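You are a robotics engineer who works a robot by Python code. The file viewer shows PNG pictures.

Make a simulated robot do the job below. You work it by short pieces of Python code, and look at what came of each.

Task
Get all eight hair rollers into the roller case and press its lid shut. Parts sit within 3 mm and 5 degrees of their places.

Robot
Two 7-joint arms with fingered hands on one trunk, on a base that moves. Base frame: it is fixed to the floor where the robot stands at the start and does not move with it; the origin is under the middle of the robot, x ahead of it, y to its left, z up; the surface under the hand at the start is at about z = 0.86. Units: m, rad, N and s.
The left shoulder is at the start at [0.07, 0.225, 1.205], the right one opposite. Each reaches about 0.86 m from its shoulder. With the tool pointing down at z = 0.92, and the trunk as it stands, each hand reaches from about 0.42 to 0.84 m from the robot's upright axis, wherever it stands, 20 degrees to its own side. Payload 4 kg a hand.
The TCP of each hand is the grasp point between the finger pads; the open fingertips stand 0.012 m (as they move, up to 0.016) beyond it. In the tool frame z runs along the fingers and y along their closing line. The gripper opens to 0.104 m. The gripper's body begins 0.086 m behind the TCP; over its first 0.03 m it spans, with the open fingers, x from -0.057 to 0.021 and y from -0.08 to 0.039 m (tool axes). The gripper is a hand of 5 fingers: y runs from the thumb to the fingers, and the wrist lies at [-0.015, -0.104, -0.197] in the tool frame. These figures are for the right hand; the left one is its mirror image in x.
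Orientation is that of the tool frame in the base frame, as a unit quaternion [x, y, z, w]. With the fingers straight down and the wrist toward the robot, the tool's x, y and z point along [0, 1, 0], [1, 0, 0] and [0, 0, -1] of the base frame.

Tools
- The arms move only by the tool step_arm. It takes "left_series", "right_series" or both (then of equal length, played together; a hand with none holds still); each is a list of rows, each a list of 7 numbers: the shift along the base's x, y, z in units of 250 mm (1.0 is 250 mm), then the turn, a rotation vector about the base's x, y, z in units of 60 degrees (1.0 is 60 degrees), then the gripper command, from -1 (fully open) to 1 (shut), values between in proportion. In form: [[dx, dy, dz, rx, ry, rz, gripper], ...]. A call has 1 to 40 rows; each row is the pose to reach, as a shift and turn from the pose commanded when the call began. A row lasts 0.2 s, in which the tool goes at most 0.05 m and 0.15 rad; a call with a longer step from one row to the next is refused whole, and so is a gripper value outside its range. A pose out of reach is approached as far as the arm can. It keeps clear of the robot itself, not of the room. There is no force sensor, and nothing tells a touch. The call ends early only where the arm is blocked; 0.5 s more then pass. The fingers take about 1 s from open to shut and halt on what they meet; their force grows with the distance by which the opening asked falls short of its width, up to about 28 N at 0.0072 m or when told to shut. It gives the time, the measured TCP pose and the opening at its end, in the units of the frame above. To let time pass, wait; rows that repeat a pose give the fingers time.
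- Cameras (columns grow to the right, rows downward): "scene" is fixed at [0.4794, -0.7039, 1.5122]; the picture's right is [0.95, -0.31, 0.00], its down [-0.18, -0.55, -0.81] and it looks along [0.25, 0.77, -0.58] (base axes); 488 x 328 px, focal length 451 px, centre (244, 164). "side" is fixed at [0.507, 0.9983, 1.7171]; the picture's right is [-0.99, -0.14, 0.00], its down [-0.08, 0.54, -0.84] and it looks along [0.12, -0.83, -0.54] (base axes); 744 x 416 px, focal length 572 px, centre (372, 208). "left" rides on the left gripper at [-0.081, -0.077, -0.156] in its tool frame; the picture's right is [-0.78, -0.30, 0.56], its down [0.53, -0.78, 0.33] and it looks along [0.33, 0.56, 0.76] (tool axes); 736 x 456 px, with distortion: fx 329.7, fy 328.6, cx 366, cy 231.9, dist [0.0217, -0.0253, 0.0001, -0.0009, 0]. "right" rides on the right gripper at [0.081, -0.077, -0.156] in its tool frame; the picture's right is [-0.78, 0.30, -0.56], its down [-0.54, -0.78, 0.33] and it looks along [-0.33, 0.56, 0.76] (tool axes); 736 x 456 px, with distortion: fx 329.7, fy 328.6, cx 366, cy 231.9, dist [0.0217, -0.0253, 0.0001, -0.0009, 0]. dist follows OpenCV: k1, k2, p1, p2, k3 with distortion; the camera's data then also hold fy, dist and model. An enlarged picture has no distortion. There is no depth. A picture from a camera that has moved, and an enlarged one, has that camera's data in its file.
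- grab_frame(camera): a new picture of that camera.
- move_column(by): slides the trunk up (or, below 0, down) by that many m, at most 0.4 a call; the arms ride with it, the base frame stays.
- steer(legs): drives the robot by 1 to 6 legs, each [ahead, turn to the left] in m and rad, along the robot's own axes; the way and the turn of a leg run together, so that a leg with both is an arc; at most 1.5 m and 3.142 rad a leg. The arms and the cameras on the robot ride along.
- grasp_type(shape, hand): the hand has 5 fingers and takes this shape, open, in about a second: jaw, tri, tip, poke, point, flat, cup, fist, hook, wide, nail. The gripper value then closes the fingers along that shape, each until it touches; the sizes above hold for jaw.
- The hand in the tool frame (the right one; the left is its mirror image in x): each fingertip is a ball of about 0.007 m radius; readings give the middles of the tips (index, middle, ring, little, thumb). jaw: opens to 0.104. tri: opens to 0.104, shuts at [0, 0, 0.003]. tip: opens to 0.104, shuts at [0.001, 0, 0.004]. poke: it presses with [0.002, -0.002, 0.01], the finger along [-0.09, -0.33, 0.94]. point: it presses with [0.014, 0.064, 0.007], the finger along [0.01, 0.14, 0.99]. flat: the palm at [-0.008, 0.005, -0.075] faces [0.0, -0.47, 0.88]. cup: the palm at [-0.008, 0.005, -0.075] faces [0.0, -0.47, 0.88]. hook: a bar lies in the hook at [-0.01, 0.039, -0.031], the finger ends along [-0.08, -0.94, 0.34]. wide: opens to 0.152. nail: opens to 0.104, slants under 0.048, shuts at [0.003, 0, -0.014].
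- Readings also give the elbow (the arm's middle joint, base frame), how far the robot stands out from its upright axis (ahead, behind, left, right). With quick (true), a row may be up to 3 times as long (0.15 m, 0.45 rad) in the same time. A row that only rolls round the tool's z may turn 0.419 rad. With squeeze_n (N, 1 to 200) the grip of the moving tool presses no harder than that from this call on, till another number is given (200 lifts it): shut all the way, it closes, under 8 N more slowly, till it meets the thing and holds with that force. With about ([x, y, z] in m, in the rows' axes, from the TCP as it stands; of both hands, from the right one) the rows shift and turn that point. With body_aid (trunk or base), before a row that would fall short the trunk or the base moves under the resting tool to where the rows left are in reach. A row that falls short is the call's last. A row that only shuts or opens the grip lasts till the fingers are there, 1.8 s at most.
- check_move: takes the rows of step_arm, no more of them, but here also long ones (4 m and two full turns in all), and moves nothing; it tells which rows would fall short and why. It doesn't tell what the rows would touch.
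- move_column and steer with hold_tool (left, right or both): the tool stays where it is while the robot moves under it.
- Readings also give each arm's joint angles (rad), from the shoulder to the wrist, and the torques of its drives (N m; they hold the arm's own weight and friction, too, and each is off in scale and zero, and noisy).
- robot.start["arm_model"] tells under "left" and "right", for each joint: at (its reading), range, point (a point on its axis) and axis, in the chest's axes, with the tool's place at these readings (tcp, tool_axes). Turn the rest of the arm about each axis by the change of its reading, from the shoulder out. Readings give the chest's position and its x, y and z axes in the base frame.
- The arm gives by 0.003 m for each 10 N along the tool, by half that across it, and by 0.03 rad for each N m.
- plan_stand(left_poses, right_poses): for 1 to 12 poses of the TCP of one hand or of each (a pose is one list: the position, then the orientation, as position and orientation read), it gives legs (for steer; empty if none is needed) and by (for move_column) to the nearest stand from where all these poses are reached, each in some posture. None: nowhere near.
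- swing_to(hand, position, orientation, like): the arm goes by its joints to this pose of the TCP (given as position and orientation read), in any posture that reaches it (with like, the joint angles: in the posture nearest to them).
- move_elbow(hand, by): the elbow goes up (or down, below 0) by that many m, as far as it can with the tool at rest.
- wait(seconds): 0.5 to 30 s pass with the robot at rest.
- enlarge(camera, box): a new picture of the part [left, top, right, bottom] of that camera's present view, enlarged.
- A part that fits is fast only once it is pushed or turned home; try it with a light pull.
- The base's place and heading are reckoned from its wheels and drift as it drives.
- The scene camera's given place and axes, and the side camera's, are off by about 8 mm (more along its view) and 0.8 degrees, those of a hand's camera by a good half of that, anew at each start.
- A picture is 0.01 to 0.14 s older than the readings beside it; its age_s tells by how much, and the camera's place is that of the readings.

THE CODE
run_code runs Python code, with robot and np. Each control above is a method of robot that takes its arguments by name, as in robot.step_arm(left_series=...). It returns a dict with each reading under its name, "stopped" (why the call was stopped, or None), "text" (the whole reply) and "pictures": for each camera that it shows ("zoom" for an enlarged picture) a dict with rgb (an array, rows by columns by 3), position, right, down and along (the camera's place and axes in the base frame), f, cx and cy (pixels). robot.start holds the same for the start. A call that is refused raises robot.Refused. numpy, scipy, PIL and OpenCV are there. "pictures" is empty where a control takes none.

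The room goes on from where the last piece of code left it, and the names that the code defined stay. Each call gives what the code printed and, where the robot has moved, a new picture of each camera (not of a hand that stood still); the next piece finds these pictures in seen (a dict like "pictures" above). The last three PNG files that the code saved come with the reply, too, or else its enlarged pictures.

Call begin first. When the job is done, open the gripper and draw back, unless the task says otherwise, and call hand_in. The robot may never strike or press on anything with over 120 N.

Request:
begin()

```text
The code runs in /workdir/runs/start0.
clock: 0.0
left_position: [0.5598, 0.299, 1.1228]
left_orientation: [0.707, 0.707, 0.0, 0.0]
left_opening: 0.1037
left_shape: jaw
left_fingertips: [[-0.0059, 0.0582, 0.0027], [0.0107, 0.0592, 0.004], [0.0284, 0.0601, 0.0002], [0.0428, 0.0566, -0.0189], [-0.0005, -0.0597, 0.0025]]
left_joint angles: [1.025, 0.756, -0.382, 1.874, 0.871, -1.878, 0.51]
left_joint torques: [14.46, 3.64, 5.17, 1.84, -0.27, 0.69, 0.12]
left_elbow: [0.2904, 0.4469, 1.0922]
right_position: [0.4678, -0.182, 1.1534]
right_orientation: [0.708, 0.707, 0.0, 0.0]
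right_opening: 0.1035
right_shape: jaw
right_fingertips: [[0.0063, 0.0583, 0.0026], [-0.0107, 0.0584, 0.0049], [-0.0288, 0.0591, 0.0], [-0.0434, 0.0574, -0.0193], [0.0007, -0.0589, 0.0016]]
right_joint angles: [1.716, 0.92, -1.201, 2.19, 1.306, -1.709, 1.199]
right_joint torques: [11.64, -0.35, 5.78, -0.14, -0.61, 0.27, -0.07]
right_elbow: [0.2822, -0.4767, 1.2414]
trunk travel left (down, up): [-0.7, 0.24]
robot x, y, heading: [0.0016, 0.002, -0.001]
stands out: [0.636, 0.27, 0.526, 0.548]
chest position: [0.0003, 0.0002, 1.2062]
chest axes: [[1.0, 0.0, -0.0002], [0.0, 1.0, 0.0], [0.0002, 0.0, 1.0]]
at 0 s; pictures: scene, right, left, side
```

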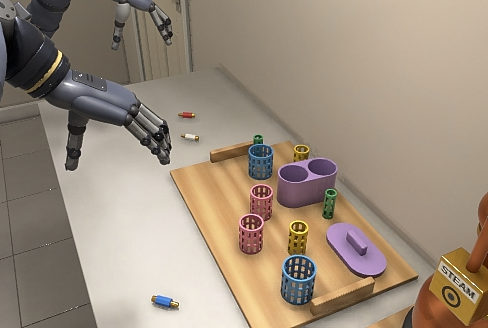

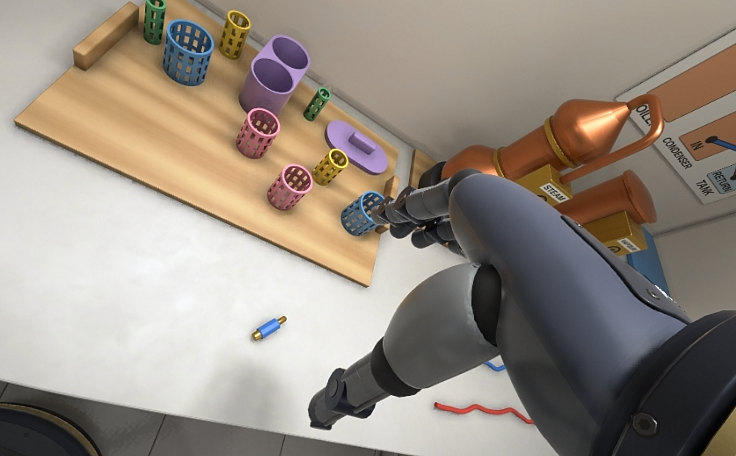

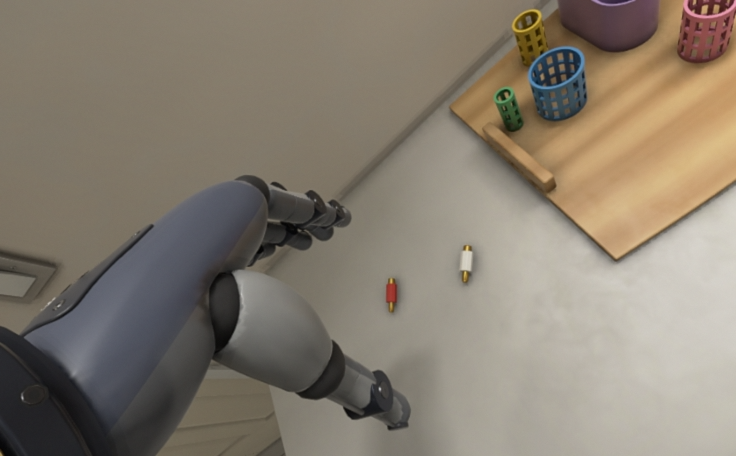

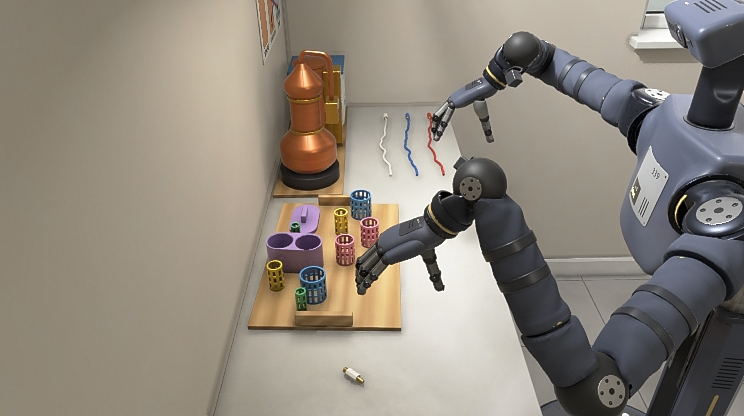

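```python
import numpy as np, pickle
from PIL import Image
print(robot.start.keys())
print(robot.start['arm_model'])
for k,v in robot.start['pictures'].items():
    print(k,{a:b for a,b in v.items() if a!='rgb'})
def enl(cam,box,name):
    r=robot.enlarge(camera=cam,box=box)
    p=r['pictures']['zoom']
    Image.fromarray(p['rgb']).save(name)
    print(name,p['rgb'].shape,{a:b for a,b in p.items() if a!='rgb'})
    return p
z1=enl('scene',[220,120,400,320],'z1.png')
z2=enl('side',[240,180,410,335],'z2.png')
z3=enl('right',[130,0,410,250],'z3.png')
```

```text
dict_keys(['stopped', 'text', 'clock', 'left_position', 'left_orientation', 'left_opening', 'left_shape', 'left_fingertips', 'left_joint angles', 'left_joint torques', 'left_elbow', 'right_position', 'right_orientation', 'right_opening', 'right_shape', 'right_fingertips', 'right_joint angles', 'right_joint torques', 'right_elbow', 'trunk travel left (down, up)', 'robot x, y, heading', 'stands out', 'chest position', 'chest axes', 'pictures', 'arm_model'])
{'left': {'at': [1.02521, 0.7559, -0.3831, 1.87361, 0.87162, -1.87815, 0.50894], 'range': [[-1.15192, 2.96706], [-0.40143, 2.56563], [-2.56563, 2.56563], [0.03491, 2.51327], [-2.86234, 2.86234], [-2.00713, 2.00713], [-3.00197, 3.00197]], 'point': [[0.0698, 0.155, 0.0001], [0.0698, 0.225, 0.0001], [0.1314, 0.2929, -0.0373], [0.2891, 0.4459, -0.1113], [0.353, 0.4113, -0.0409], [0.4548, 0.3135, 0.1157], [0.4879, 0.3135, 0.0717]], 'axis': [[0.0, -1.0, 0.0], [0.5187, 0.0, 0.855], [-0.6221, -0.686, 0.3774], [0.3501, -0.6749, -0.6496], [-0.4829, 0.4642, -0.7425], [-0.3889, -0.8734, -0.2931], [-0.6017, 0.0, 0.7987]], 'slides': [False, False, False, False, False, False, False], 'tcp': [0.5593, 0.2985, -0.0816], 'tool_axes': [[-0.0003, 1.0, -0.0002], [1.0, 0.0003, -0.0001],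 [-0.0001, -0.0002, -1.0]]}, 'right': {'at': [1.71636, 0.91979, -1.20166, 2.19091, 1.30586, -1.70885, 1.19817], 'range': [[-1.15192, 2.96706], [-0.40143, 2.56563], [-2.56563, 2.56563], [0.03491, 2.51327], [-2.86234, 2.86234], [-2.00713, 2.00713], [-3.00197, 3.00197]], 'point': [[0.0698, -0.155, 0.0001], [0.0698, -0.225, 0.0001], [0.1291, -0.3038, 0.0088], [0.2813, -0.4762, 0.0384], [0.3194, -0.3911, 0.0777], [0.3629, -0.1967, 0.1466], [0.396, -0.1968, 0.1027]], 'axis': [[0.0, -1.0, 0.0], [0.1452, 0.0, -0.9894], [0.5995, -0.7955, 0.0879], [-0.4194, -0.2187, 0.8811], [0.2063, 0.9222, 0.3271], [0.7434, -0.3651, 0.5604], [0.6018, -0.0006, -0.7987]], 'slides': [False, False, False, False, False, False, False], 'tcp': [0.4674, -0.1818, -0.0506], 'tool_axes': [[0.0013, 1.0, 0.0002], [1.0, -0.0013, 0.0], [0.0, 0.0002, -1.0]]}}
scene {'position': array([ 0.4794, -0.7039,  1.5122]), 'right': array([ 0.9508, -0.3097,  0.    ]), 'down': array([-0.1797, -0.5516, -0.8145]), 'along': array([ 0.2522,  0.7745, -0.5801]), 'f': 450.6, 'cx': 244.0, 'cy': 164.0, 'age_s': 0.049}
right {'position': array([ 0.3905, -0.1006,  1.3096]), 'right': array([ 0.2951, -0.7762,  0.5572]), 'down': array([-0.7781, -0.5337, -0.3315]), 'along': array([ 0.5546, -0.3357, -0.7614]), 'f': 329.7, 'cx': 366.0, 'cy': 231.9, 'fy': 328.6, 'dist': array([ 0.0217, -0.0253,  0.0001, -0.0009,  0.    ]), 'model': 'radial', 'age_s': 0.037}
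left {'position': array([0.4818, 0.2184, 1.2788]), 'right': array([-0.297 , -0.776 , -0.5565]), 'down': array([-0.7758,  0.5358, -0.3331]), 'along': array([ 0.5566,  0.3328, -0.7612]), 'f': 329.7, 'cx': 366.0, 'cy': 231.9, 'fy': 328.6, 'dist': array([ 0.0217, -0.0253,  0.0001, -0.0009,  0.    ]), 'model': 'radial', 'age_s': 0.025}
side {'position': array([0.507 , 0.9983, 1.7171]), 'right': array([-0.9898, -0.1422,  0.    ]), 'down': array([-0.0771,  0.5367, -0.8403]), 'along': array([ 0.1195, -0.8317, -0.5422]), 'f': 571.5, 'cx': 372.0, 'cy': 208.0, 'age_s': 0.094}
z1.png (328, 488, 3) {'position': array([ 0.4794, -0.7039,  1.5122]), 'right': array([ 0.9508, -0.3097,  0.    ]), 'down': array([-0.1797, -0.5516, -0.8145]), 'along': array([ 0.2522,  0.7745, -0.5801]), 'f': 739.0, 'cx': 135.8, 'cy': 72.2, 'age_s': 0.049}
z2.png (416, 744, 3) {'position': array([0.507 , 0.9983, 1.7171]), 'right': array([-0.9898, -0.1422,  0.    ]), 'down': array([-0.0771,  0.5367, -0.8403]), 'along': array([ 0.1195, -0.8317, -0.5422]), 'f': 1533.8, 'cx': 498.1, 'cy': 75.1, 'age_s': 0.094}
z3.png (454, 736, 3) {'position': array([ 0.3905, -0.1006,  1.3096]), 'right': array([ 0.2951, -0.7762,  0.5572]), 'down': array([-0.7781, -0.5337, -0.3315]), 'along': array([ 0.5546, -0.3357, -0.7614]), 'f': 595.6, 'cx': 541.7, 'cy': 421.5, 'age_s': 0.037}
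at 0 s; pictures: z1.png, z2.png, z3.png
```

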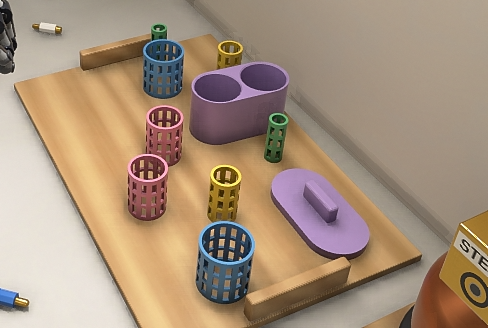

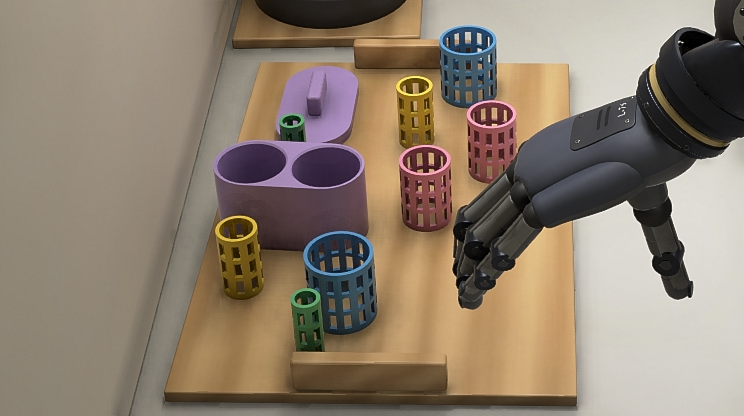

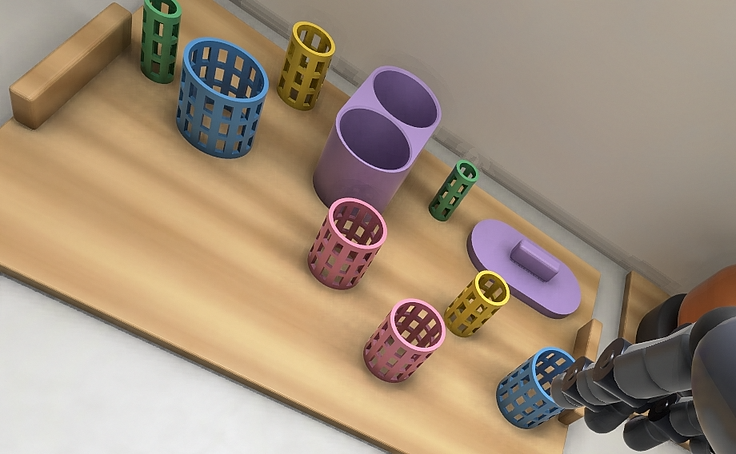

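```python
import time
import cv2
from scipy.spatial.transform import Rotation as Rot
from scipy.optimize import least_squares
def ray(p,u,v):
    if 'dist' in p and p.get('dist') is not None:
        K=np.array([[p['f'],0,p['cx']],[0,p.get('fy',p['f']),p['cy']],[0,0,1]])
        x,y=cv2.undistortPoints(np.array([[[u,v]]],float),K,np.array(p['dist']))[0,0]
    else:
        x=(u-p['cx'])/p['f']; y=(v-p['cy'])/p.get('fy',p['f'])
    d=p['right']*x+p['down']*y+p['along']
    return np.array(p['position']),d/np.linalg.norm(d)
def proj(p,X):
    X=np.atleast_2d(X)-p['position']
    z=X@p['along']; x=X@p['right']/z; y=X@p['down']/z
    if 'dist' in p and p.get('dist') is not None:
        k1,k2,p1,p2,k3=p['dist']; r2=x*x+y*y; s=1+k1*r2+k2*r2*r2+k3*r2**3
        x,y=x*s+2*p1*x*y+p2*(r2+2*x*x), y*s+p1*(r2+2*y*y)+2*p2*x*y
    return np.stack([p['cx']+p['f']*x,p['cy']+p.get('fy',p['f'])*y],1)
def onz(p,u,v,z):
    o,d=ray(p,u,v); return o+d*(z-o[2])/d[2]
def tri(obs):
    A=np.zeros((3,3));b=np.zeros(3)
    rs=[ray(*o) for o in obs]
    for o,d in rs:
        M=np.eye(3)-np.outer(d,d);A+=M;b+=M@o
    X=np.linalg.solve(A,b)
    return X,[round(float(np.linalg.norm(np.cross(X-o,d)))*1000,1) for o,d in rs]
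np.set_printoptions(precision=4,suppress=True,linewidth=160)
pts={
'B1':[(163,48),(339,253),(225,67)],
'B2':[(226,242),(468,39),(556,370)],
'P1':[(164,114),(425,159),(357,222)],
'P2':[(148,167),(492,113),(418,323)],
'Y1':[(230,47),(237,228),(313,39)],
'Y2':[(226,175),(415,85),(492,288)],
'G1':[(159,28),(305,298),(162,5)],
'G2':[(278,119),(292,120),(467,171)],
'W1':[(216,87),(328,166),(373,139)],
'W2':[(264,76),(252,161),(406,96)],
}
for k,v in pts.items():
    print(k,*tri([(z,*q) for z,q in zip((z1,z2,z3),v)]))
for k,v in {'c_near_right':[(422,256),(258,63),(600,272)],'c_front_left':[(15,85),(577,394)],}.items():
    print(k,*tri([(z,*q) for z,q in zip((z1,z2,z3),v)]))
a=enl('scene',[270,145,350,215],'z4.png')
b=enl('side',[255,195,345,280],'z5.png')
c=enl('right',[230,25,400,185],'z6.png')
```

```text
B1 [0.7686 0.0786 0.943 ] [13.8, 4.8, 11.4]
B2 [ 0.717  -0.2554  0.9416] [5.8, 2.4, 5.1]
P1 [ 0.7223 -0.0551  0.9435] [11.9, 4.2, 10.7]
P2 [ 0.6754 -0.1332  0.9427] [9.3, 3.7, 8.5]
Y1 [0.8587 0.0568 0.9406] [13.3, 4.7, 10.6]
Y2 [ 0.7531 -0.1711  0.9411] [9.8, 3.8, 8.9]
G1 [0.7825 0.1332 0.9405] [13.4, 4.0, 11.2]
G2 [ 0.8526 -0.1014  0.9398] [10.9, 4.1, 9.4]
W1 [ 0.8018 -0.0277  0.9468] [11.7, 3.7, 10.0]
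W2 [ 0.869  -0.0255  0.9474] [11.9, 4.7, 9.1]
c_near_right [ 0.9413 -0.2895  0.8739] [7.6, 3.8, 7.6]
c_front_left [0.573  0.1546 0.8863] [5.0, 5.0]
z4.png (328, 488, 3) {'position': array([ 0.4794, -0.7039,  1.5122]), 'right': array([ 0.9508, -0.3097,  0.    ]), 'down': array([-0.1797, -0.5516, -0.8145]), 'along': array([ 0.2522,  0.7745, -0.5801]), 'f': 2111.3, 'cx': -65.3, 'cy': 89.0, 'age_s': 0.049}
z5.png (416, 744, 3) {'position': array([0.507 , 0.9983, 1.7171]), 'right': array([-0.9898, -0.1422,  0.    ]), 'down': array([-0.0771,  0.5367, -0.8403]), 'along': array([ 0.1195, -0.8317, -0.5422]), 'f': 2796.9, 'cx': 724.4, 'cy': 63.6, 'age_s': 0.094}
z6.png (454, 736, 3) {'position': array([ 0.3905, -0.1006,  1.3096]), 'right': array([ 0.2951, -0.7762,  0.5572]), 'down': array([-0.7781, -0.5337, -0.3315]), 'along': array([ 0.5546, -0.3357, -0.7614]), 'f': 937.2, 'cx': 512.0, 'cy': 587.6, 'age_s': 0.037}
at 0 s; pictures: z4.png, z5.png, z6.png
```

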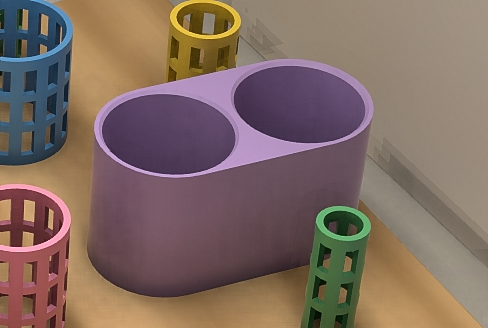

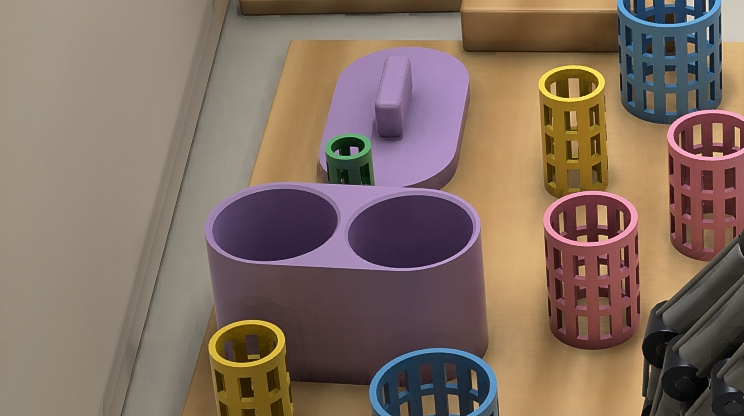

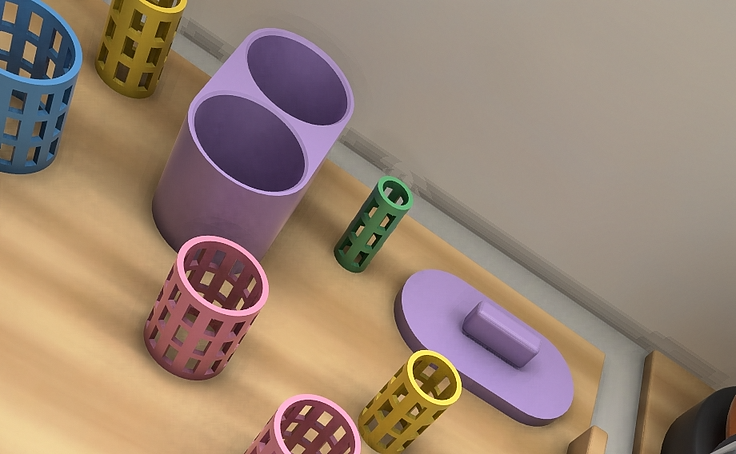

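```python
P=robot.start['pictures']
for uv in [(0,382),(200,420),(380,452)]: print('edge R',onz(P['right'],*uv,0.86))
for uv in [(96,326),(38,102)]: print('edge scene',onz(P['scene'],*uv,0.86))
for uv in [(540,410),(447,107)]: print('edge side',onz(P['side'],*uv,0.86))
for uv in [(214,410),(265,220)]: print('wall side',onz(P['side'],*uv,0.86))
for uv in [(95,455),(60,418),(10,404)]: print('base R',onz(P['right'],*uv,0.25),onz(P['right'],*uv,0.35))
qd=[0.7071,0.7071,0,0]
def qyaw(a): return (Rot.from_euler('z',a,degrees=True)*Rot.from_quat(qd)).as_quat().tolist()
poses=[[0.87,-0.026,0.935]+qyaw(0),[0.87,-0.026,1.05]+qyaw(0),[0.86,0.057,0.935]+qyaw(20),[0.78,0.133,0.935]+qyaw(20),[0.717,-0.255,0.935]+qyaw(0),[0.675,-0.133,0.935]+qyaw(0),[0.835,-0.026,0.96]+qyaw(90),[0.835,-0.026,1.02]+qyaw(90),[0.85,-0.21,0.89]+qyaw(0)]
r=robot.plan_stand(right_poses=poses); print(r['text'])
```

```text
edge R [ 0.3488 -0.0148  0.86  ]
edge R [ 0.3773 -0.1925  0.86  ]
edge R [ 0.4132 -0.4404  0.86  ]
edge scene [ 0.3862 -0.1974  0.86  ]
edge scene [0.2596 0.6784 0.86  ]
edge side [0.304  0.2999 0.86  ]
edge side [ 0.514  -1.0595  0.86  ]
wall side [0.8807 0.3828 0.86  ]
wall side [ 0.9712 -0.217   0.86  ]
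base R [ 0.2287 -0.1437  0.25  ] [ 0.244  -0.1396  0.35  ]
base R [ 0.2712 -0.0392  0.25  ] [ 0.2824 -0.045   0.35  ]
base R [0.2625 0.0595 0.25  ] [0.2745 0.0444 0.35  ]
legs: [[0.0, -0.785], [0.1061, 0.0], [0.0, 1.833]]
by: 0.0
at 0 s; pictures: scene, side
```

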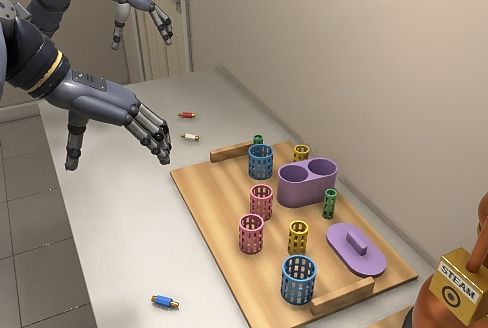

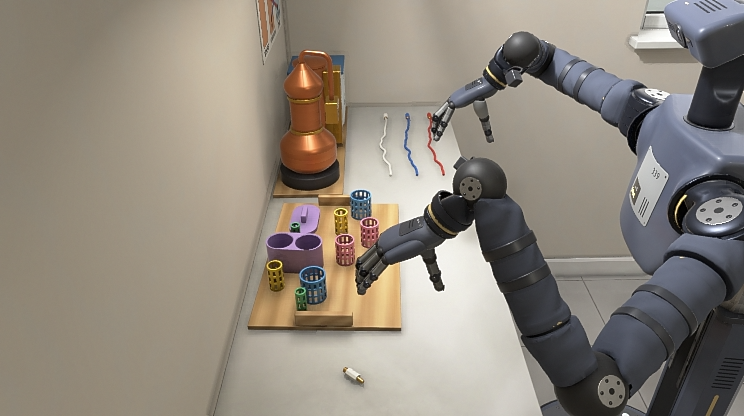

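```python
def show(r,h='right'):
    print('stopped',r['stopped'],'clk',r['clock'],'pos',r[h+'_position'],'q',r[h+'_orientation'],'open',r[h+'_opening'],r[h+'_shape'])
    print('  tips',r[h+'_fingertips'])
for s in ['tip','nail','tri']:
    r=robot.grasp_type(shape=s,hand='right'); print(s); show(r)
    for g in [-0.3,0.1,0.4,0.7,1.0,-1]:
        r=robot.step_arm(right_series=[[0,0,0,0,0,0,g]]*2); print(g,r['right_opening'],r['right_fingertips'])
print(r['text'])
```

```text
tip
stopped None clk 0.9 pos [0.4676, -0.182, 1.1534] q [0.708, 0.707, 0.0, 0.0] open 0.0983 tip
  tips [[0.0001, 0.0573, 0.0016], [-0.0096, -0.0029, -0.0425], [-0.0247, -0.0068, -0.0523], [-0.037, -0.0078, -0.0553], [0.0007, -0.0589, 0.0016]]
-0.3 0.0702 [[-0.0004, 0.041, 0.0038], [-0.0088, -0.004, -0.0474], [-0.0253, -0.0068, -0.0554], [-0.0365, -0.0073, -0.0619], [0.0004, -0.0403, 0.0026]]
0.1 0.0414 [[-0.0005, 0.0287, 0.0041], [-0.0088, -0.004, -0.0474], [-0.0253, -0.0068, -0.0554], [-0.0365, -0.0073, -0.0619], [-0.0002, -0.0312, 0.0024]]
0.4 0.0251 [[0.0003, 0.0207, 0.0032], [-0.009, -0.0039, -0.0475], [-0.0253, -0.0068, -0.0554], [-0.0363, -0.0076, -0.0617], [0.0, -0.0216, 0.003]]
0.7 0.0141 [[-0.0004, 0.0149, 0.004], [-0.0093, -0.0045, -0.047], [-0.0249, -0.0066, -0.0554], [-0.0371, -0.0079, -0.0608], [-0.0001, -0.0166, 0.0029]]
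1.0 0.0 [[0.0025, 0.0018, 0.0024], [-0.0083, -0.0041, -0.0504], [-0.0249, -0.007, -0.058], [-0.0358, -0.0076, -0.0653], [-0.003, -0.0056, 0.0029]]
-1 0.0994 [[-0.0002, 0.0558, 0.0038], [-0.009, -0.0034, -0.0468], [-0.025, -0.0066, -0.0568], [-0.0366, -0.0077, -0.0623], [0.0, -0.0609, 0.002]]
nail
stopped None clk 13.3 pos [0.4677, -0.182, 1.1534] q [0.708, 0.707, 0.0, 0.0] open 0.0994 nail
  tips [[-0.0002, 0.0558, 0.0038], [-0.009, -0.0034, -0.0468], [-0.025, -0.0066, -0.0568], [-0.0366, -0.0077, -0.0623], [0.0, -0.0609, 0.002]]
-0.3 0.0671 [[0.0006, 0.0412, -0.0003], [-0.0088, -0.0029, -0.0467], [-0.025, -0.0066, -0.0568], [-0.0366, -0.0077, -0.0623], [-0.001, -0.0421, -0.0006]]
0.1 0.0462 [[0.0011, 0.0296, -0.0144], [-0.0094, -0.0041, -0.0462], [-0.0244, -0.0074, -0.0549], [-0.0367, -0.0088, -0.0622], [0.0006, -0.0312, -0.0146]]
0.4 0.0315 [[0.0018, 0.0234, -0.0137], [-0.0094, -0.0041, -0.0462], [-0.0255, -0.0072, -0.0558], [-0.0367, -0.0088, -0.0622], [0.0019, -0.0235, -0.0165]]
0.7 0.016 [[0.0035, 0.0144, -0.0139], [-0.0094, -0.0041, -0.0462], [-0.0252, -0.0066, -0.0561], [-0.0367, -0.0088, -0.0622], [0.0017, -0.0153, -0.0149]]
1.0 0.0 [[0.004, 0.0024, -0.0144], [-0.0076, -0.0039, -0.0508], [-0.0247, -0.0071, -0.059], [-0.0361, -0.0075, -0.0649], [0.0035, -0.0058, -0.0152]]
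-1 0.0981 [[0.0002, 0.0577, 0.0019], [-0.008, -0.0041, -0.047], [-0.0256, -0.0075, -0.0552], [-0.038, -0.0088, -0.0615], [-0.0004, -0.059, 0.0025]]
tri
stopped None clk 27.4 pos [0.4678, -0.182, 1.1534] q [0.708, 0.707, 0.0, 0.0] open 0.0954 tri
  tips [[0.008, 0.0579, 0.0035], [-0.0098, 0.0538, 0.0045], [-0.0256, -0.0075, -0.0552], [-0.038, -0.0088, -0.0615], [-0.0004, -0.059, 0.0025]]
-0.3 0.0669 [[0.0082, 0.0403, 0.0039], [-0.0088, 0.0413, 0.0033], [-0.0256, -0.0075, -0.0552], [-0.038, -0.0088, -0.0615], [0.0002, -0.0422, 0.003]]
0.1 0.0457 [[0.0082, 0.0312, 0.0042], [-0.009, 0.0297, 0.0045], [-0.0256, -0.0075, -0.0552], [-0.0365, -0.0079, -0.0618], [0.0004, -0.0307, 0.0036]]
0.4 0.0311 [[0.0075, 0.0217, 0.0047], [-0.0085, 0.0221, 0.0038], [-0.0256, -0.0075, -0.0552], [-0.0365, -0.0079, -0.0618], [0.0001, -0.0218, 0.0029]]
0.7 0.0139 [[0.0093, 0.0147, 0.0036], [-0.0094, 0.015, 0.0036], [-0.0256, -0.0064, -0.0556], [-0.0365, -0.0079, -0.0618], [-0.0002, -0.0152, 0.0032]]
1.0 0.0 [[0.0083, 0.0005, 0.0038], [-0.0088, 0.0029, 0.0032], [-0.0247, -0.0066, -0.0591], [-0.0356, -0.0083, -0.0644], [-0.0008, -0.002, 0.0022]]
-1 0.0986 [[0.0085, 0.0575, 0.0027], [-0.0093, 0.0575, 0.0045], [-0.0253, -0.0066, -0.0549], [-0.0359, -0.008, -0.062], [0.0001, -0.059, 0.0018]]
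clock: 40.1
left_position: [0.5597, 0.299, 1.1228]
left_orientation: [0.707, 0.707, 0.0, 0.0]
left_opening: 0.1037
left_shape: jaw
left_fingertips: [[-0.0059, 0.0582, 0.0027], [0.0107, 0.0592, 0.004], [0.0284, 0.0601, 0.0002], [0.0428, 0.0566, -0.0189], [-0.0005, -0.0597, 0.0025]]
left_joint angles: [1.025, 0.756, -0.382, 1.874, 0.871, -1.878, 0.51]
left_joint torques: [14.49, 3.66, 5.2, 2.0, -0.25, 0.72, 0.08]
left_elbow: [0.2904, 0.4469, 1.0922]
right_position: [0.4677, -0.182, 1.1534]
right_orientation: [0.708, 0.707, 0.0, 0.0]
right_opening: 0.0986
right_shape: tri
right_fingertips: [[0.0085, 0.0575, 0.0027], [-0.0093, 0.0575, 0.0045], [-0.0253, -0.0066, -0.0549], [-0.0359, -0.008, -0.062], [0.0001, -0.059, 0.0018]]
right_joint angles: [1.716, 0.92, -1.201, 2.19, 1.306, -1.709, 1.199]
right_joint torques: [11.65, -0.36, 5.74, -0.14, -0.58, 0.26, -0.06]
right_elbow: [0.2822, -0.4767, 1.2414]
right joints allow a turn about the tool's z of: [2.269, -3.84]
trunk travel left (down, up): [-0.7, 0.24]
robot x, y, heading: [0.0016, 0.002, -0.001]
stands out: [0.636, 0.27, 0.526, 0.548]
chest position: [0.0003, 0.0002, 1.2062]
chest axes: [[1.0, 0.0, -0.0002], [0.0, 1.0, 0.0], [0.0002, 0.0, 1.0]]
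at 40 s; pictures: scene, right, side
```

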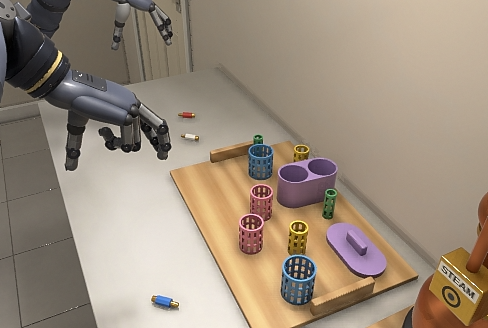

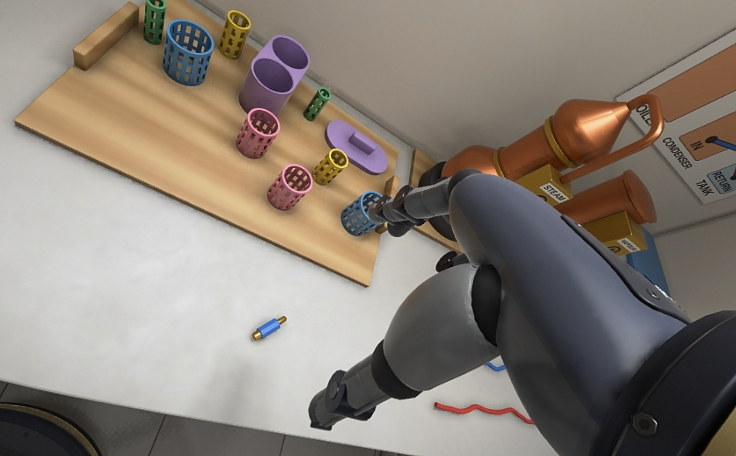

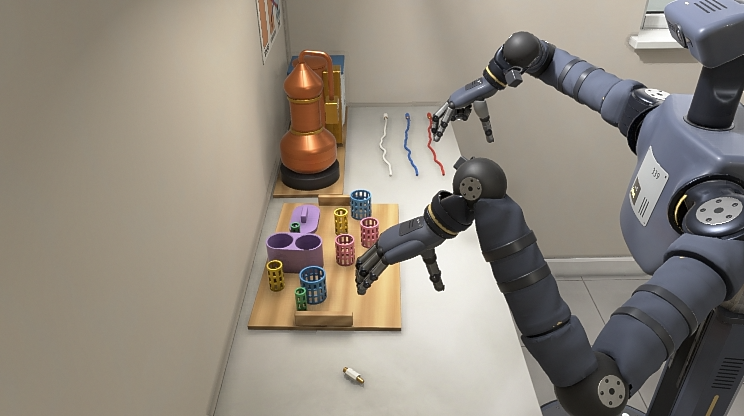

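```python
AM=robot.start['arm_model']
def fk(q,h='right',pts=False):
    m=AM[h]; R=np.eye(3); t=np.zeros(3); ps=[]
    for i in range(7):
        a=np.array(m['axis'][i]); a/=np.linalg.norm(a); p=np.array(m['point'][i])
        ps.append(R@p+t)
        Ri=Rot.from_rotvec(a*(q[i]-m['at'][i])).as_matrix()
        t=R@(p-Ri@p)+t; R=R@Ri
    T=np.array(m['tool_axes']).T
    if pts: return R@np.array(m['tcp'])+t,R@T,np.array(ps)
    return R@np.array(m['tcp'])+t,R@T
def ik(pos,quat,base=(0,0,0),cz=1.206,q0=None,h='right'):
    m=AM[h]; Rb=Rot.from_euler('z',base[2]).as_matrix()
    p=Rb.T@(np.array(pos)-[base[0],base[1],cz]); Rt=Rb.T@Rot.from_quat(quat).as_matrix()
    lo,hi=np.array(m['range']).T
    q0=np.array(m['at']) if q0 is None else np.array(q0)
    def f(q):
        a,R=fk(q,h); return np.r_[(a-p)*100,Rot.from_matrix(R@Rt.T).as_rotvec()*30,(q-q0)*0.02]
    s=least_squares(f,np.clip(q0,lo+.06,hi-.06),bounds=(lo+.05,hi-.05))
    return s.x,np.linalg.norm(s.fun[:3])*10,np.linalg.norm(s.fun[3:6])/30
tests=[([0.87,-0.026,0.935],10),([0.87,-0.026,1.05],10),([0.86,0.057,0.935],10),([0.78,0.133,0.935],10),([0.717,-0.255,0.935],0),([0.675,-0.133,0.935],0),([0.675,-0.133,1.05],0),([0.835,-0.026,0.96],90),([0.835,-0.026,1.02],90),([0.85,-0.21,0.89],0)]
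for base in [(0.03,0,0.5),(0.03,0,0.7),(0.03,0,0.9)]:
    print(base)
    for p,y in tests:
        q,e,er=ik(p,qyaw(y),base); print('  ',p,y,np.round(q,2),round(e,1),round(er,3))
```

```text
(0.03, 0, 0.5)
   [0.87, -0.026, 0.935] 10 [ 1.35  0.78 -1.39  0.97  1.06 -0.95  0.64] 0.0 0.0
   [0.87, -0.026, 1.05] 10 [ 1.54  0.79 -1.35  0.99  1.11 -1.17  0.56] 0.0 0.0
   [0.86, 0.057, 0.935] 10 [ 1.38  0.6  -1.43  0.88  1.01 -0.99  0.74] 0.0 0.0
   [0.78, 0.133, 0.935] 10 [ 1.38  0.57 -1.47  1.19  0.87 -1.15  1.08] 0.0 0.0
   [0.717, -0.255, 0.935] 0 [ 1.35  1.59 -1.58  1.78  1.01 -0.89  0.93] 0.0 0.0
   [0.675, -0.133, 0.935] 0 [ 1.3   1.4  -1.52  2.    0.81 -1.16  1.3 ] 0.0 0.0
   [0.675, -0.133, 1.05] 0 [ 1.51  1.42 -1.37  2.02  1.05 -1.41  1.12] 0.0 0.0
   [0.835, -0.026, 0.96] 90 [ 1.45  0.49 -0.9   0.13  1.6  -1.46 -1.51] 8.0 0.02
   [0.835, -0.026, 1.02] 90 [ 1.55  0.5  -0.91  0.13  1.56 -1.54 -1.46] 6.9 0.017
   [0.85, -0.21, 0.89] 0 [ 1.22  1.14 -1.42  1.13  1.11 -0.81  0.68] 0.0 0.0
(0.03, 0, 0.7)
   [0.87, -0.026, 0.935] 10 [ 1.31  1.15 -1.41  1.2   1.08 -0.94  0.74] 0.0 0.0
   [0.87, -0.026, 1.05] 10 [ 1.5   1.16 -1.33  1.22  1.12 -1.19  0.62] 0.0 0.0
   [0.86, 0.057, 0.935] 10 [ 1.34  0.98 -1.42  1.16  0.99 -1.01  0.86] 0.0 0.0
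   [0.78, 0.133, 0.935] 10 [ 1.34  0.91 -1.45  1.42  0.85 -1.19  1.17] 0.0 0.0
   [0.717, -0.255, 0.935] 0 [-0.15  0.7   0.86  1.85  0.58 -1.56  0.18] 0.0 0.0
   [0.675, -0.133, 0.935] 0 [ 1.39  1.75 -1.66  2.11  0.81 -1.08  1.32] 0.0 0.0
   [0.675, -0.133, 1.05] 0 [ 1.57  1.77 -1.43  2.13  1.08 -1.38  1.09] 0.0 0.0
   [0.835, -0.026, 0.96] 90 [ 1.22  0.94 -0.86  0.59  1.73 -1.46 -1.32] 0.0 0.0
   [0.835, -0.026, 1.02] 90 [ 1.35  0.96 -0.89  0.62  1.71 -1.55 -1.25] 0.0 0.0
   [0.85, -0.21, 0.89] 0 [ 1.23  1.47 -1.57  1.27  1.19 -0.7   0.75] 0.0 0.0
(0.03, 0, 0.9)
   [0.87, -0.026, 0.935] 10 [ 1.32  1.49 -1.53  1.34  1.15 -0.86  0.79] 0.0 0.0
   [0.87, -0.026, 1.05] 10 [ 1.51  1.5  -1.38  1.36  1.17 -1.17  0.64] 0.0 0.0
   [0.86, 0.057, 0.935] 10 [ 1.31  1.33 -1.46  1.34  1.03 -0.97  0.94] 0.0 0.0
   [0.78, 0.133, 0.935] 10 [ 1.31  1.26 -1.47  1.6   0.87 -1.16  1.25] 0.0 0.0
   [0.717, -0.255, 0.935] 0 [ 1.62  2.26 -1.81  1.86  1.07 -0.85  0.71] 0.0 0.0
   [0.675, -0.133, 0.935] 0 [ 1.52  2.1  -1.8   2.17  0.81 -1.03  1.23] 0.0 0.0
   [0.675, -0.133, 1.05] 0 [ 1.68  2.12 -1.48  2.19  1.1  -1.38  0.97] 0.0 0.0
   [0.835, -0.026, 0.96] 90 [ 1.04  1.34 -0.98  0.81  2.05 -1.35 -1.31] 0.0 0.0
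   [0.835, -0.026, 1.02] 90 [ 1.23  1.35 -1.01  0.83  1.97 -1.46 -1.23] 0.0 0.0
   [0.85, -0.21, 0.89] 0 [ 1.39  1.77 -1.83  1.33  1.27 -0.6   0.73] 0.0 0.0
at 40 s; pictures: none, as the robot has not moved
```

```python
r=robot.steer(legs=[[0.03,0],[0,0.75]]); print(r['text'])
```

```text
clock: 43.1
left_position: [0.2381, 0.5991, 1.1242]
left_orientation: [0.398, 0.917, 0.0, 0.0]
left_opening: 0.1037
left_shape: jaw
left_fingertips: [[-0.0059, 0.0582, 0.0027], [0.0107, 0.0592, 0.004], [0.0284, 0.0601, 0.0002], [0.0428, 0.0566, -0.0189], [-0.0005, -0.0597, 0.0025]]
left_joint angles: [1.026, 0.756, -0.382, 1.874, 0.873, -1.88, 0.51]
left_joint torques: [14.35, 3.3, 4.84, 1.57, -0.34, 0.77, 0.09]
left_elbow: [-0.0612, 0.5229, 1.0957]
right_position: [0.4989, 0.1845, 1.154]
right_orientation: [0.4, 0.917, 0.0, 0.0]
right_opening: 0.0987
right_shape: tri
right_fingertips: [[0.0085, 0.0575, 0.0027], [-0.0093, 0.0575, 0.0045], [-0.0253, -0.0066, -0.0549], [-0.0359, -0.008, -0.062], [0.0001, -0.059, 0.0018]]
right_joint angles: [1.716, 0.922, -1.201, 2.192, 1.306, -1.709, 1.197]
right_joint torques: [11.16, -0.08, 5.8, -0.11, -0.56, 0.35, -0.05]
right_elbow: [0.5615, -0.1593, 1.2434]
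trunk travel left (down, up): [-0.7, 0.24]
robot x, y, heading: [0.0288, 0.0007, 0.751]
stands out: [0.636, 0.27, 0.526, 0.549]
chest position: [0.0313, -0.0004, 1.2051]
chest axes: [[0.7326, 0.6807, -0.0002], [-0.6807, 0.7326, 0.0004], [0.0004, -0.0001, 1.0]]
at 43 s; pictures: scene, right, left, side
```

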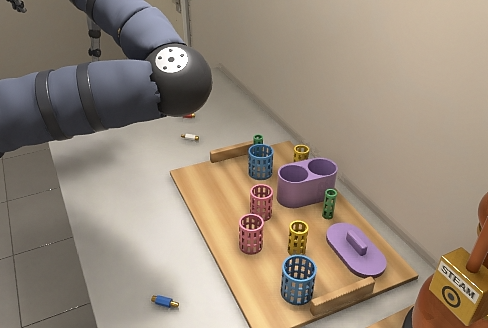

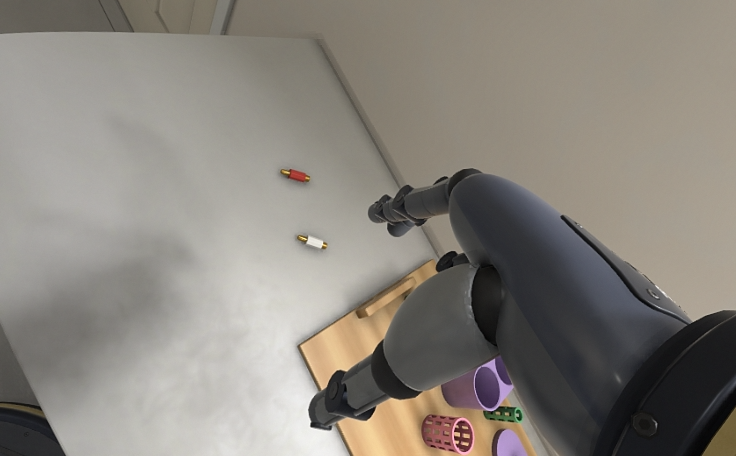

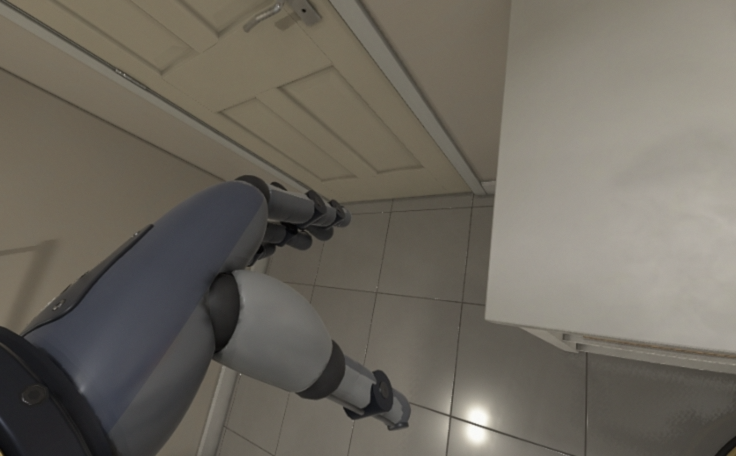

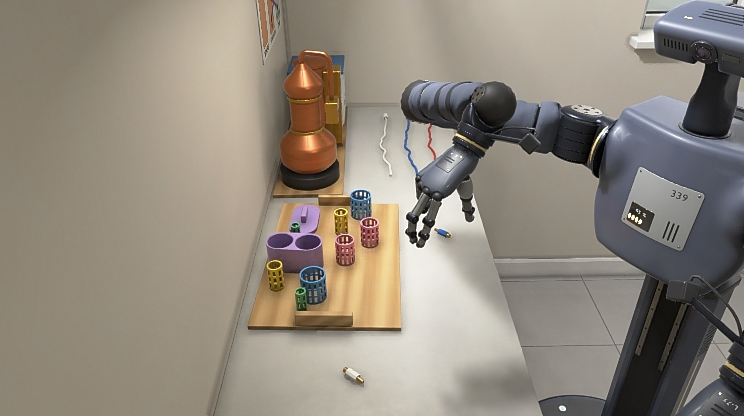

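```python
S={'r':r,'g':-1.0}
def cur():
    r=S['r']; return np.array(r['right_position']),Rot.from_quat(r['right_orientation'])
def rows_to(pos,quat=None,g=None,v=0.03,w=0.1,hold=1,start=None):
    p0,R0=cur() if start is None else start
    d=np.array(pos)-p0
    rv=np.zeros(3) if quat is None else (Rot.from_quat(quat)*R0.inv()).as_rotvec()
    g=S['g'] if g is None else g
    n=int(max(1,np.ceil(np.linalg.norm(d)/v),np.ceil(np.linalg.norm(rv)/w)))
    if n>=3:
        n=min(int(np.ceil(n*1.3)),40-hold)
        t=np.arange(1,n+1)/n; s=0.45*t+0.55*(3*t*t-2*t**3)
    else: s=np.arange(1,n+1)/n
    rows=[list(np.r_[d*k/0.25,rv*k/(np.pi/3),g]) for k in s]
    return rows+[rows[-1]]*hold
def goto(pos,quat=None,g=None,v=0.03,w=0.1,hold=1,quiet=False,**kw):
    rows=rows_to(pos,quat,g,v,w,hold)
    r=robot.step_arm(right_series=[[float(x) for x in a] for a in rows],**kw)
    S['r']=r
    if g is not None: S['g']=g
    p,R=cur()
    er=0 if quat is None else np.degrees((Rot.from_quat(quat)*R.inv()).magnitude())
    if not quiet or r['stopped']: print('at',p,'err mm',np.round((p-np.array(pos))*1000,1),'deg %.2f'%er,'open',r['right_opening'],'stopped',r['stopped'],'elbow',r['right_elbow'])
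    return r
def grip(g,n=2,**kw):
    r=robot.step_arm(right_series=[[0,0,0,0,0,0,float(g)]]*n,**kw); S['r']=r; S['g']=g
    print('grip',g,'open',r['right_opening'],'tips',np.array(r['right_fingertips'])[[0,1,4]].tolist(),r['stopped'])
    return r
rows=rows_to([0.62,-0.02,1.10],qyaw(0))
print(robot.check_move(right_series=[[float(x) for x in a] for a in rows])['text'])
r=goto([0.62,-0.02,1.10],qyaw(0)); print(r['text']); print(r['pictures'].keys())
```

```text
every row is in reach
right fingertips at the last pose, as now bent (base frame): [[0.676, -0.011, 1.097], [0.677, -0.029, 1.096], [0.611, -0.045, 1.155], [0.61, -0.056, 1.162], [0.559, -0.02, 1.098]]
at [ 0.6161 -0.018   1.1019] err mm [-3.9  2.   1.9] deg 0.20 open 0.0987 stopped None elbow [0.4847, -0.3317, 1.213]
clock: 46.2
left_position: [0.2382, 0.5994, 1.1239]
left_orientation: [0.398, 0.917, 0.0, 0.0]
left_opening: 0.1037
left_shape: jaw
left_fingertips: [[-0.0059, 0.0582, 0.0027], [0.0107, 0.0592, 0.004], [0.0284, 0.0601, 0.0002], [0.0428, 0.0566, -0.0189], [-0.0005, -0.0597, 0.0025]]
left_joint angles: [1.026, 0.756, -0.382, 1.874, 0.873, -1.878, 0.51]
left_joint torques: [14.34, 3.62, 5.16, 1.87, -0.25, 0.71, 0.09]
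left_elbow: [-0.0612, 0.5229, 1.0957]
right_position: [0.6161, -0.018, 1.1019]
right_orientation: [0.708, 0.706, 0.0, -0.001]
right_opening: 0.0987
right_shape: tri
right_fingertips: [[0.0085, 0.0575, 0.0027], [-0.0093, 0.0575, 0.0045], [-0.0253, -0.0066, -0.0549], [-0.0359, -0.008, -0.062], [0.0001, -0.059, 0.0018]]
right_joint angles: [1.55, 1.508, -1.192, 2.279, 1.148, -1.773, 1.393]
right_joint torques: [6.57, 0.72, 5.67, 0.47, -0.68, 0.13, -0.08]
right_elbow: [0.4847, -0.3317, 1.213]
right joints allow a turn about the tool's z of: [0.349, -4.189]
trunk travel left (down, up): [-0.7, 0.24]
robot x, y, heading: [0.0288, 0.0006, 0.751]
stands out: [0.636, 0.27, 0.526, 0.622]
chest position: [0.031, 0.0, 1.2051]
chest axes: [[0.733, 0.6802, -0.0002], [-0.6802, 0.733, -0.0001], [0.0001, 0.0002, 1.0]]
dict_keys([])
at 46 s; pictures: scene, right, side
```

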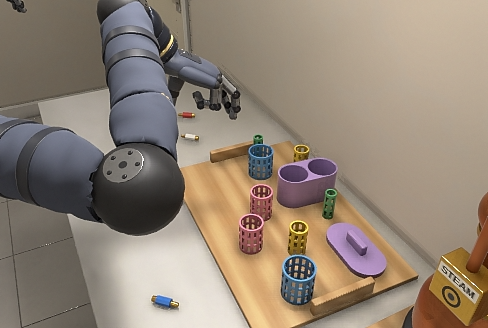

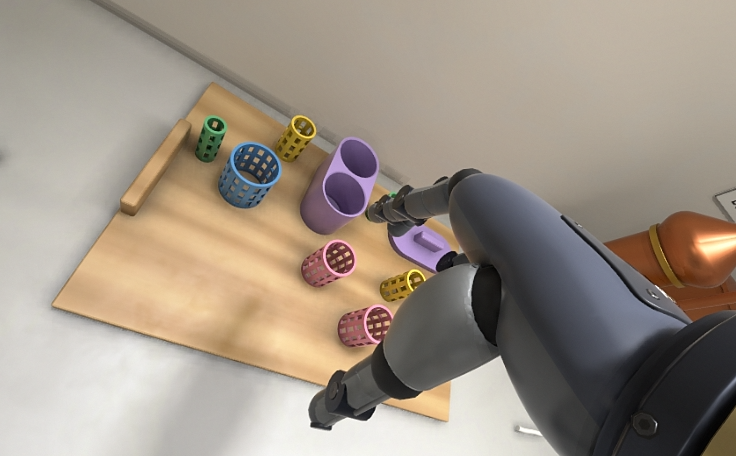

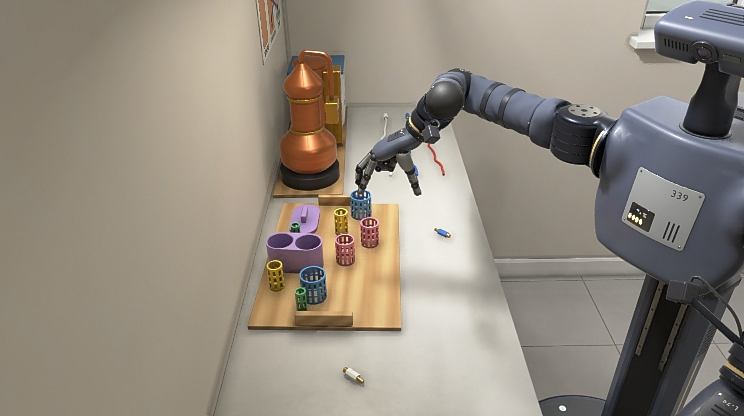

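```python
OBJ={'B1':[0.7686,0.0786,0.943,0.029],'B2':[0.717,-0.2554,0.9416,0.029],'P1':[0.7223,-0.0551,0.9435,0.023],'P2':[0.6754,-0.1332,0.9427,0.023],
'Y1':[0.8587,0.0568,0.9406,0.017],'Y2':[0.7531,-0.1711,0.9411,0.017],'G1':[0.7825,0.1332,0.9405,0.011],'G2':[0.8526,-0.1014,0.9398,0.011],
'W1':[0.8018,-0.0277,0.9468,0.034],'W2':[0.869,-0.0255,0.9474,0.034]}
SZ={'scene':(488,328),'side':(744,416),'right':(736,456),'left':(736,456)}
def frame(cam):
    r=robot.grab_frame(camera=cam); return r['pictures'][cam]
def zoom_at(cam,full,X,rad,minw=None):
    W,H=SZ[cam]; uv=proj(full,X)[0]; dist=(np.array(X)-full['position'])@full['along']
    if dist<0.03 or not(0<uv[0]<W and 0<uv[1]<H): return None
    hh=max(rad*full['f']/dist*np.linalg.norm(np.array(X)-full['position'])/dist,H/12); hw=hh*W/H
    hh=min(hh,H/2); hw=min(hw,W/2)
    cx=np.clip(uv[0],hw,W-hw); cy=np.clip(uv[1],hh,H-hh)
    box=[int(max(0,round(cx-hw))),int(max(0,round(cy-hh))),int(min(W,round(cx+hw))),int(min(H,round(cy+hh)))]
    return robot.enlarge(camera=cam,box=box)['pictures']['zoom']
VIEWS=[]
def capture(cam,names=None,margin=0.025):
    full=frame(cam); p,R=cur()
    v={'cam':cam,'full':full,'p':p,'R':R,'z':{}}
    for k in (names or OBJ):
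        z=zoom_at(cam,full,OBJ[k][:3],OBJ[k][3]+margin)
        if z is not None: v['z'][k]=z
    VIEWS.append(v); return v
def sheet(imgs,name,cols=4,w=368):
    ims=[cv2.resize(i,(w,int(w*i.shape[0]/i.shape[1])),interpolation=cv2.INTER_AREA) for i in imgs]
    h=max(i.shape[0] for i in ims); rows=(len(ims)+cols-1)//cols
    out=np.zeros((rows*h,cols*w,3),np.uint8)
    for n,i in enumerate(ims): out[(n//cols)*h:(n//cols)*h+i.shape[0],(n%cols)*w:(n%cols+1)*w]=i
    Image.fromarray(out).save(name)
r=robot.wait(seconds=1); S['r']=r; show(r)
t=time.time()
for cam in ['right','scene','side']:
    v=capture(cam); sheet([z['rgb'] for z in v['z'].values()],cam+'_s.png'); print(cam,list(v['z']),[z['f'] for z in v['z'].values()])
print(time.time()-t)
v=VIEWS[0]; f=v['full']; Rc=np.array([f['right'],f['down'],f['along']]).T
print(v['R'].inv().apply(f['position']-v['p']), v['R'].inv().as_matrix()@Rc)
```

```text
stopped None clk 47.2 pos [0.6164, -0.0183, 1.1016] q [0.708, 0.706, 0.001, 0.0] open 0.0987 tri
  tips [[0.0085, 0.0575, 0.0027], [-0.0093, 0.0575, 0.0045], [-0.0253, -0.0066, -0.0549], [-0.0359, -0.008, -0.062], [0.0001, -0.059, 0.0018]]
right ['B1', 'B2', 'P1', 'P2', 'Y1', 'Y2', 'G1', 'G2', 'W1', 'W2'] [1398.9, 1721.5, 1778.8, 1723.3, 1969.4, 1967.1, 1920.7, 1967.1, 1574.1, 1662.9]
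scene ['B1', 'B2', 'P1', 'P2', 'Y1', 'Y2', 'G1', 'G2', 'W1', 'W2'] [2714.6, 2155.7, 2681.5, 2687.1, 2714.6, 2687.1, 2687.1, 2681.5, 2556.8, 2592.8]
side ['B1', 'B2', 'P1', 'P2', 'Y1', 'Y2', 'G1', 'G2', 'W1', 'W2'] [3428.9, 3428.9, 3428.9, 3428.9, 3396.2, 3428.9, 3428.9, 3396.2, 3428.9, 3428.9]
47.473628520965576
[ 0.0813 -0.0753 -0.1544] [[-0.7765 -0.5349 -0.333 ]
 [ 0.2981 -0.7776  0.5538]
 [-0.5552  0.3307  0.7632]]
at 47 s; pictures: scene, side, right_s.png, scene_s.png, side_s.png
```

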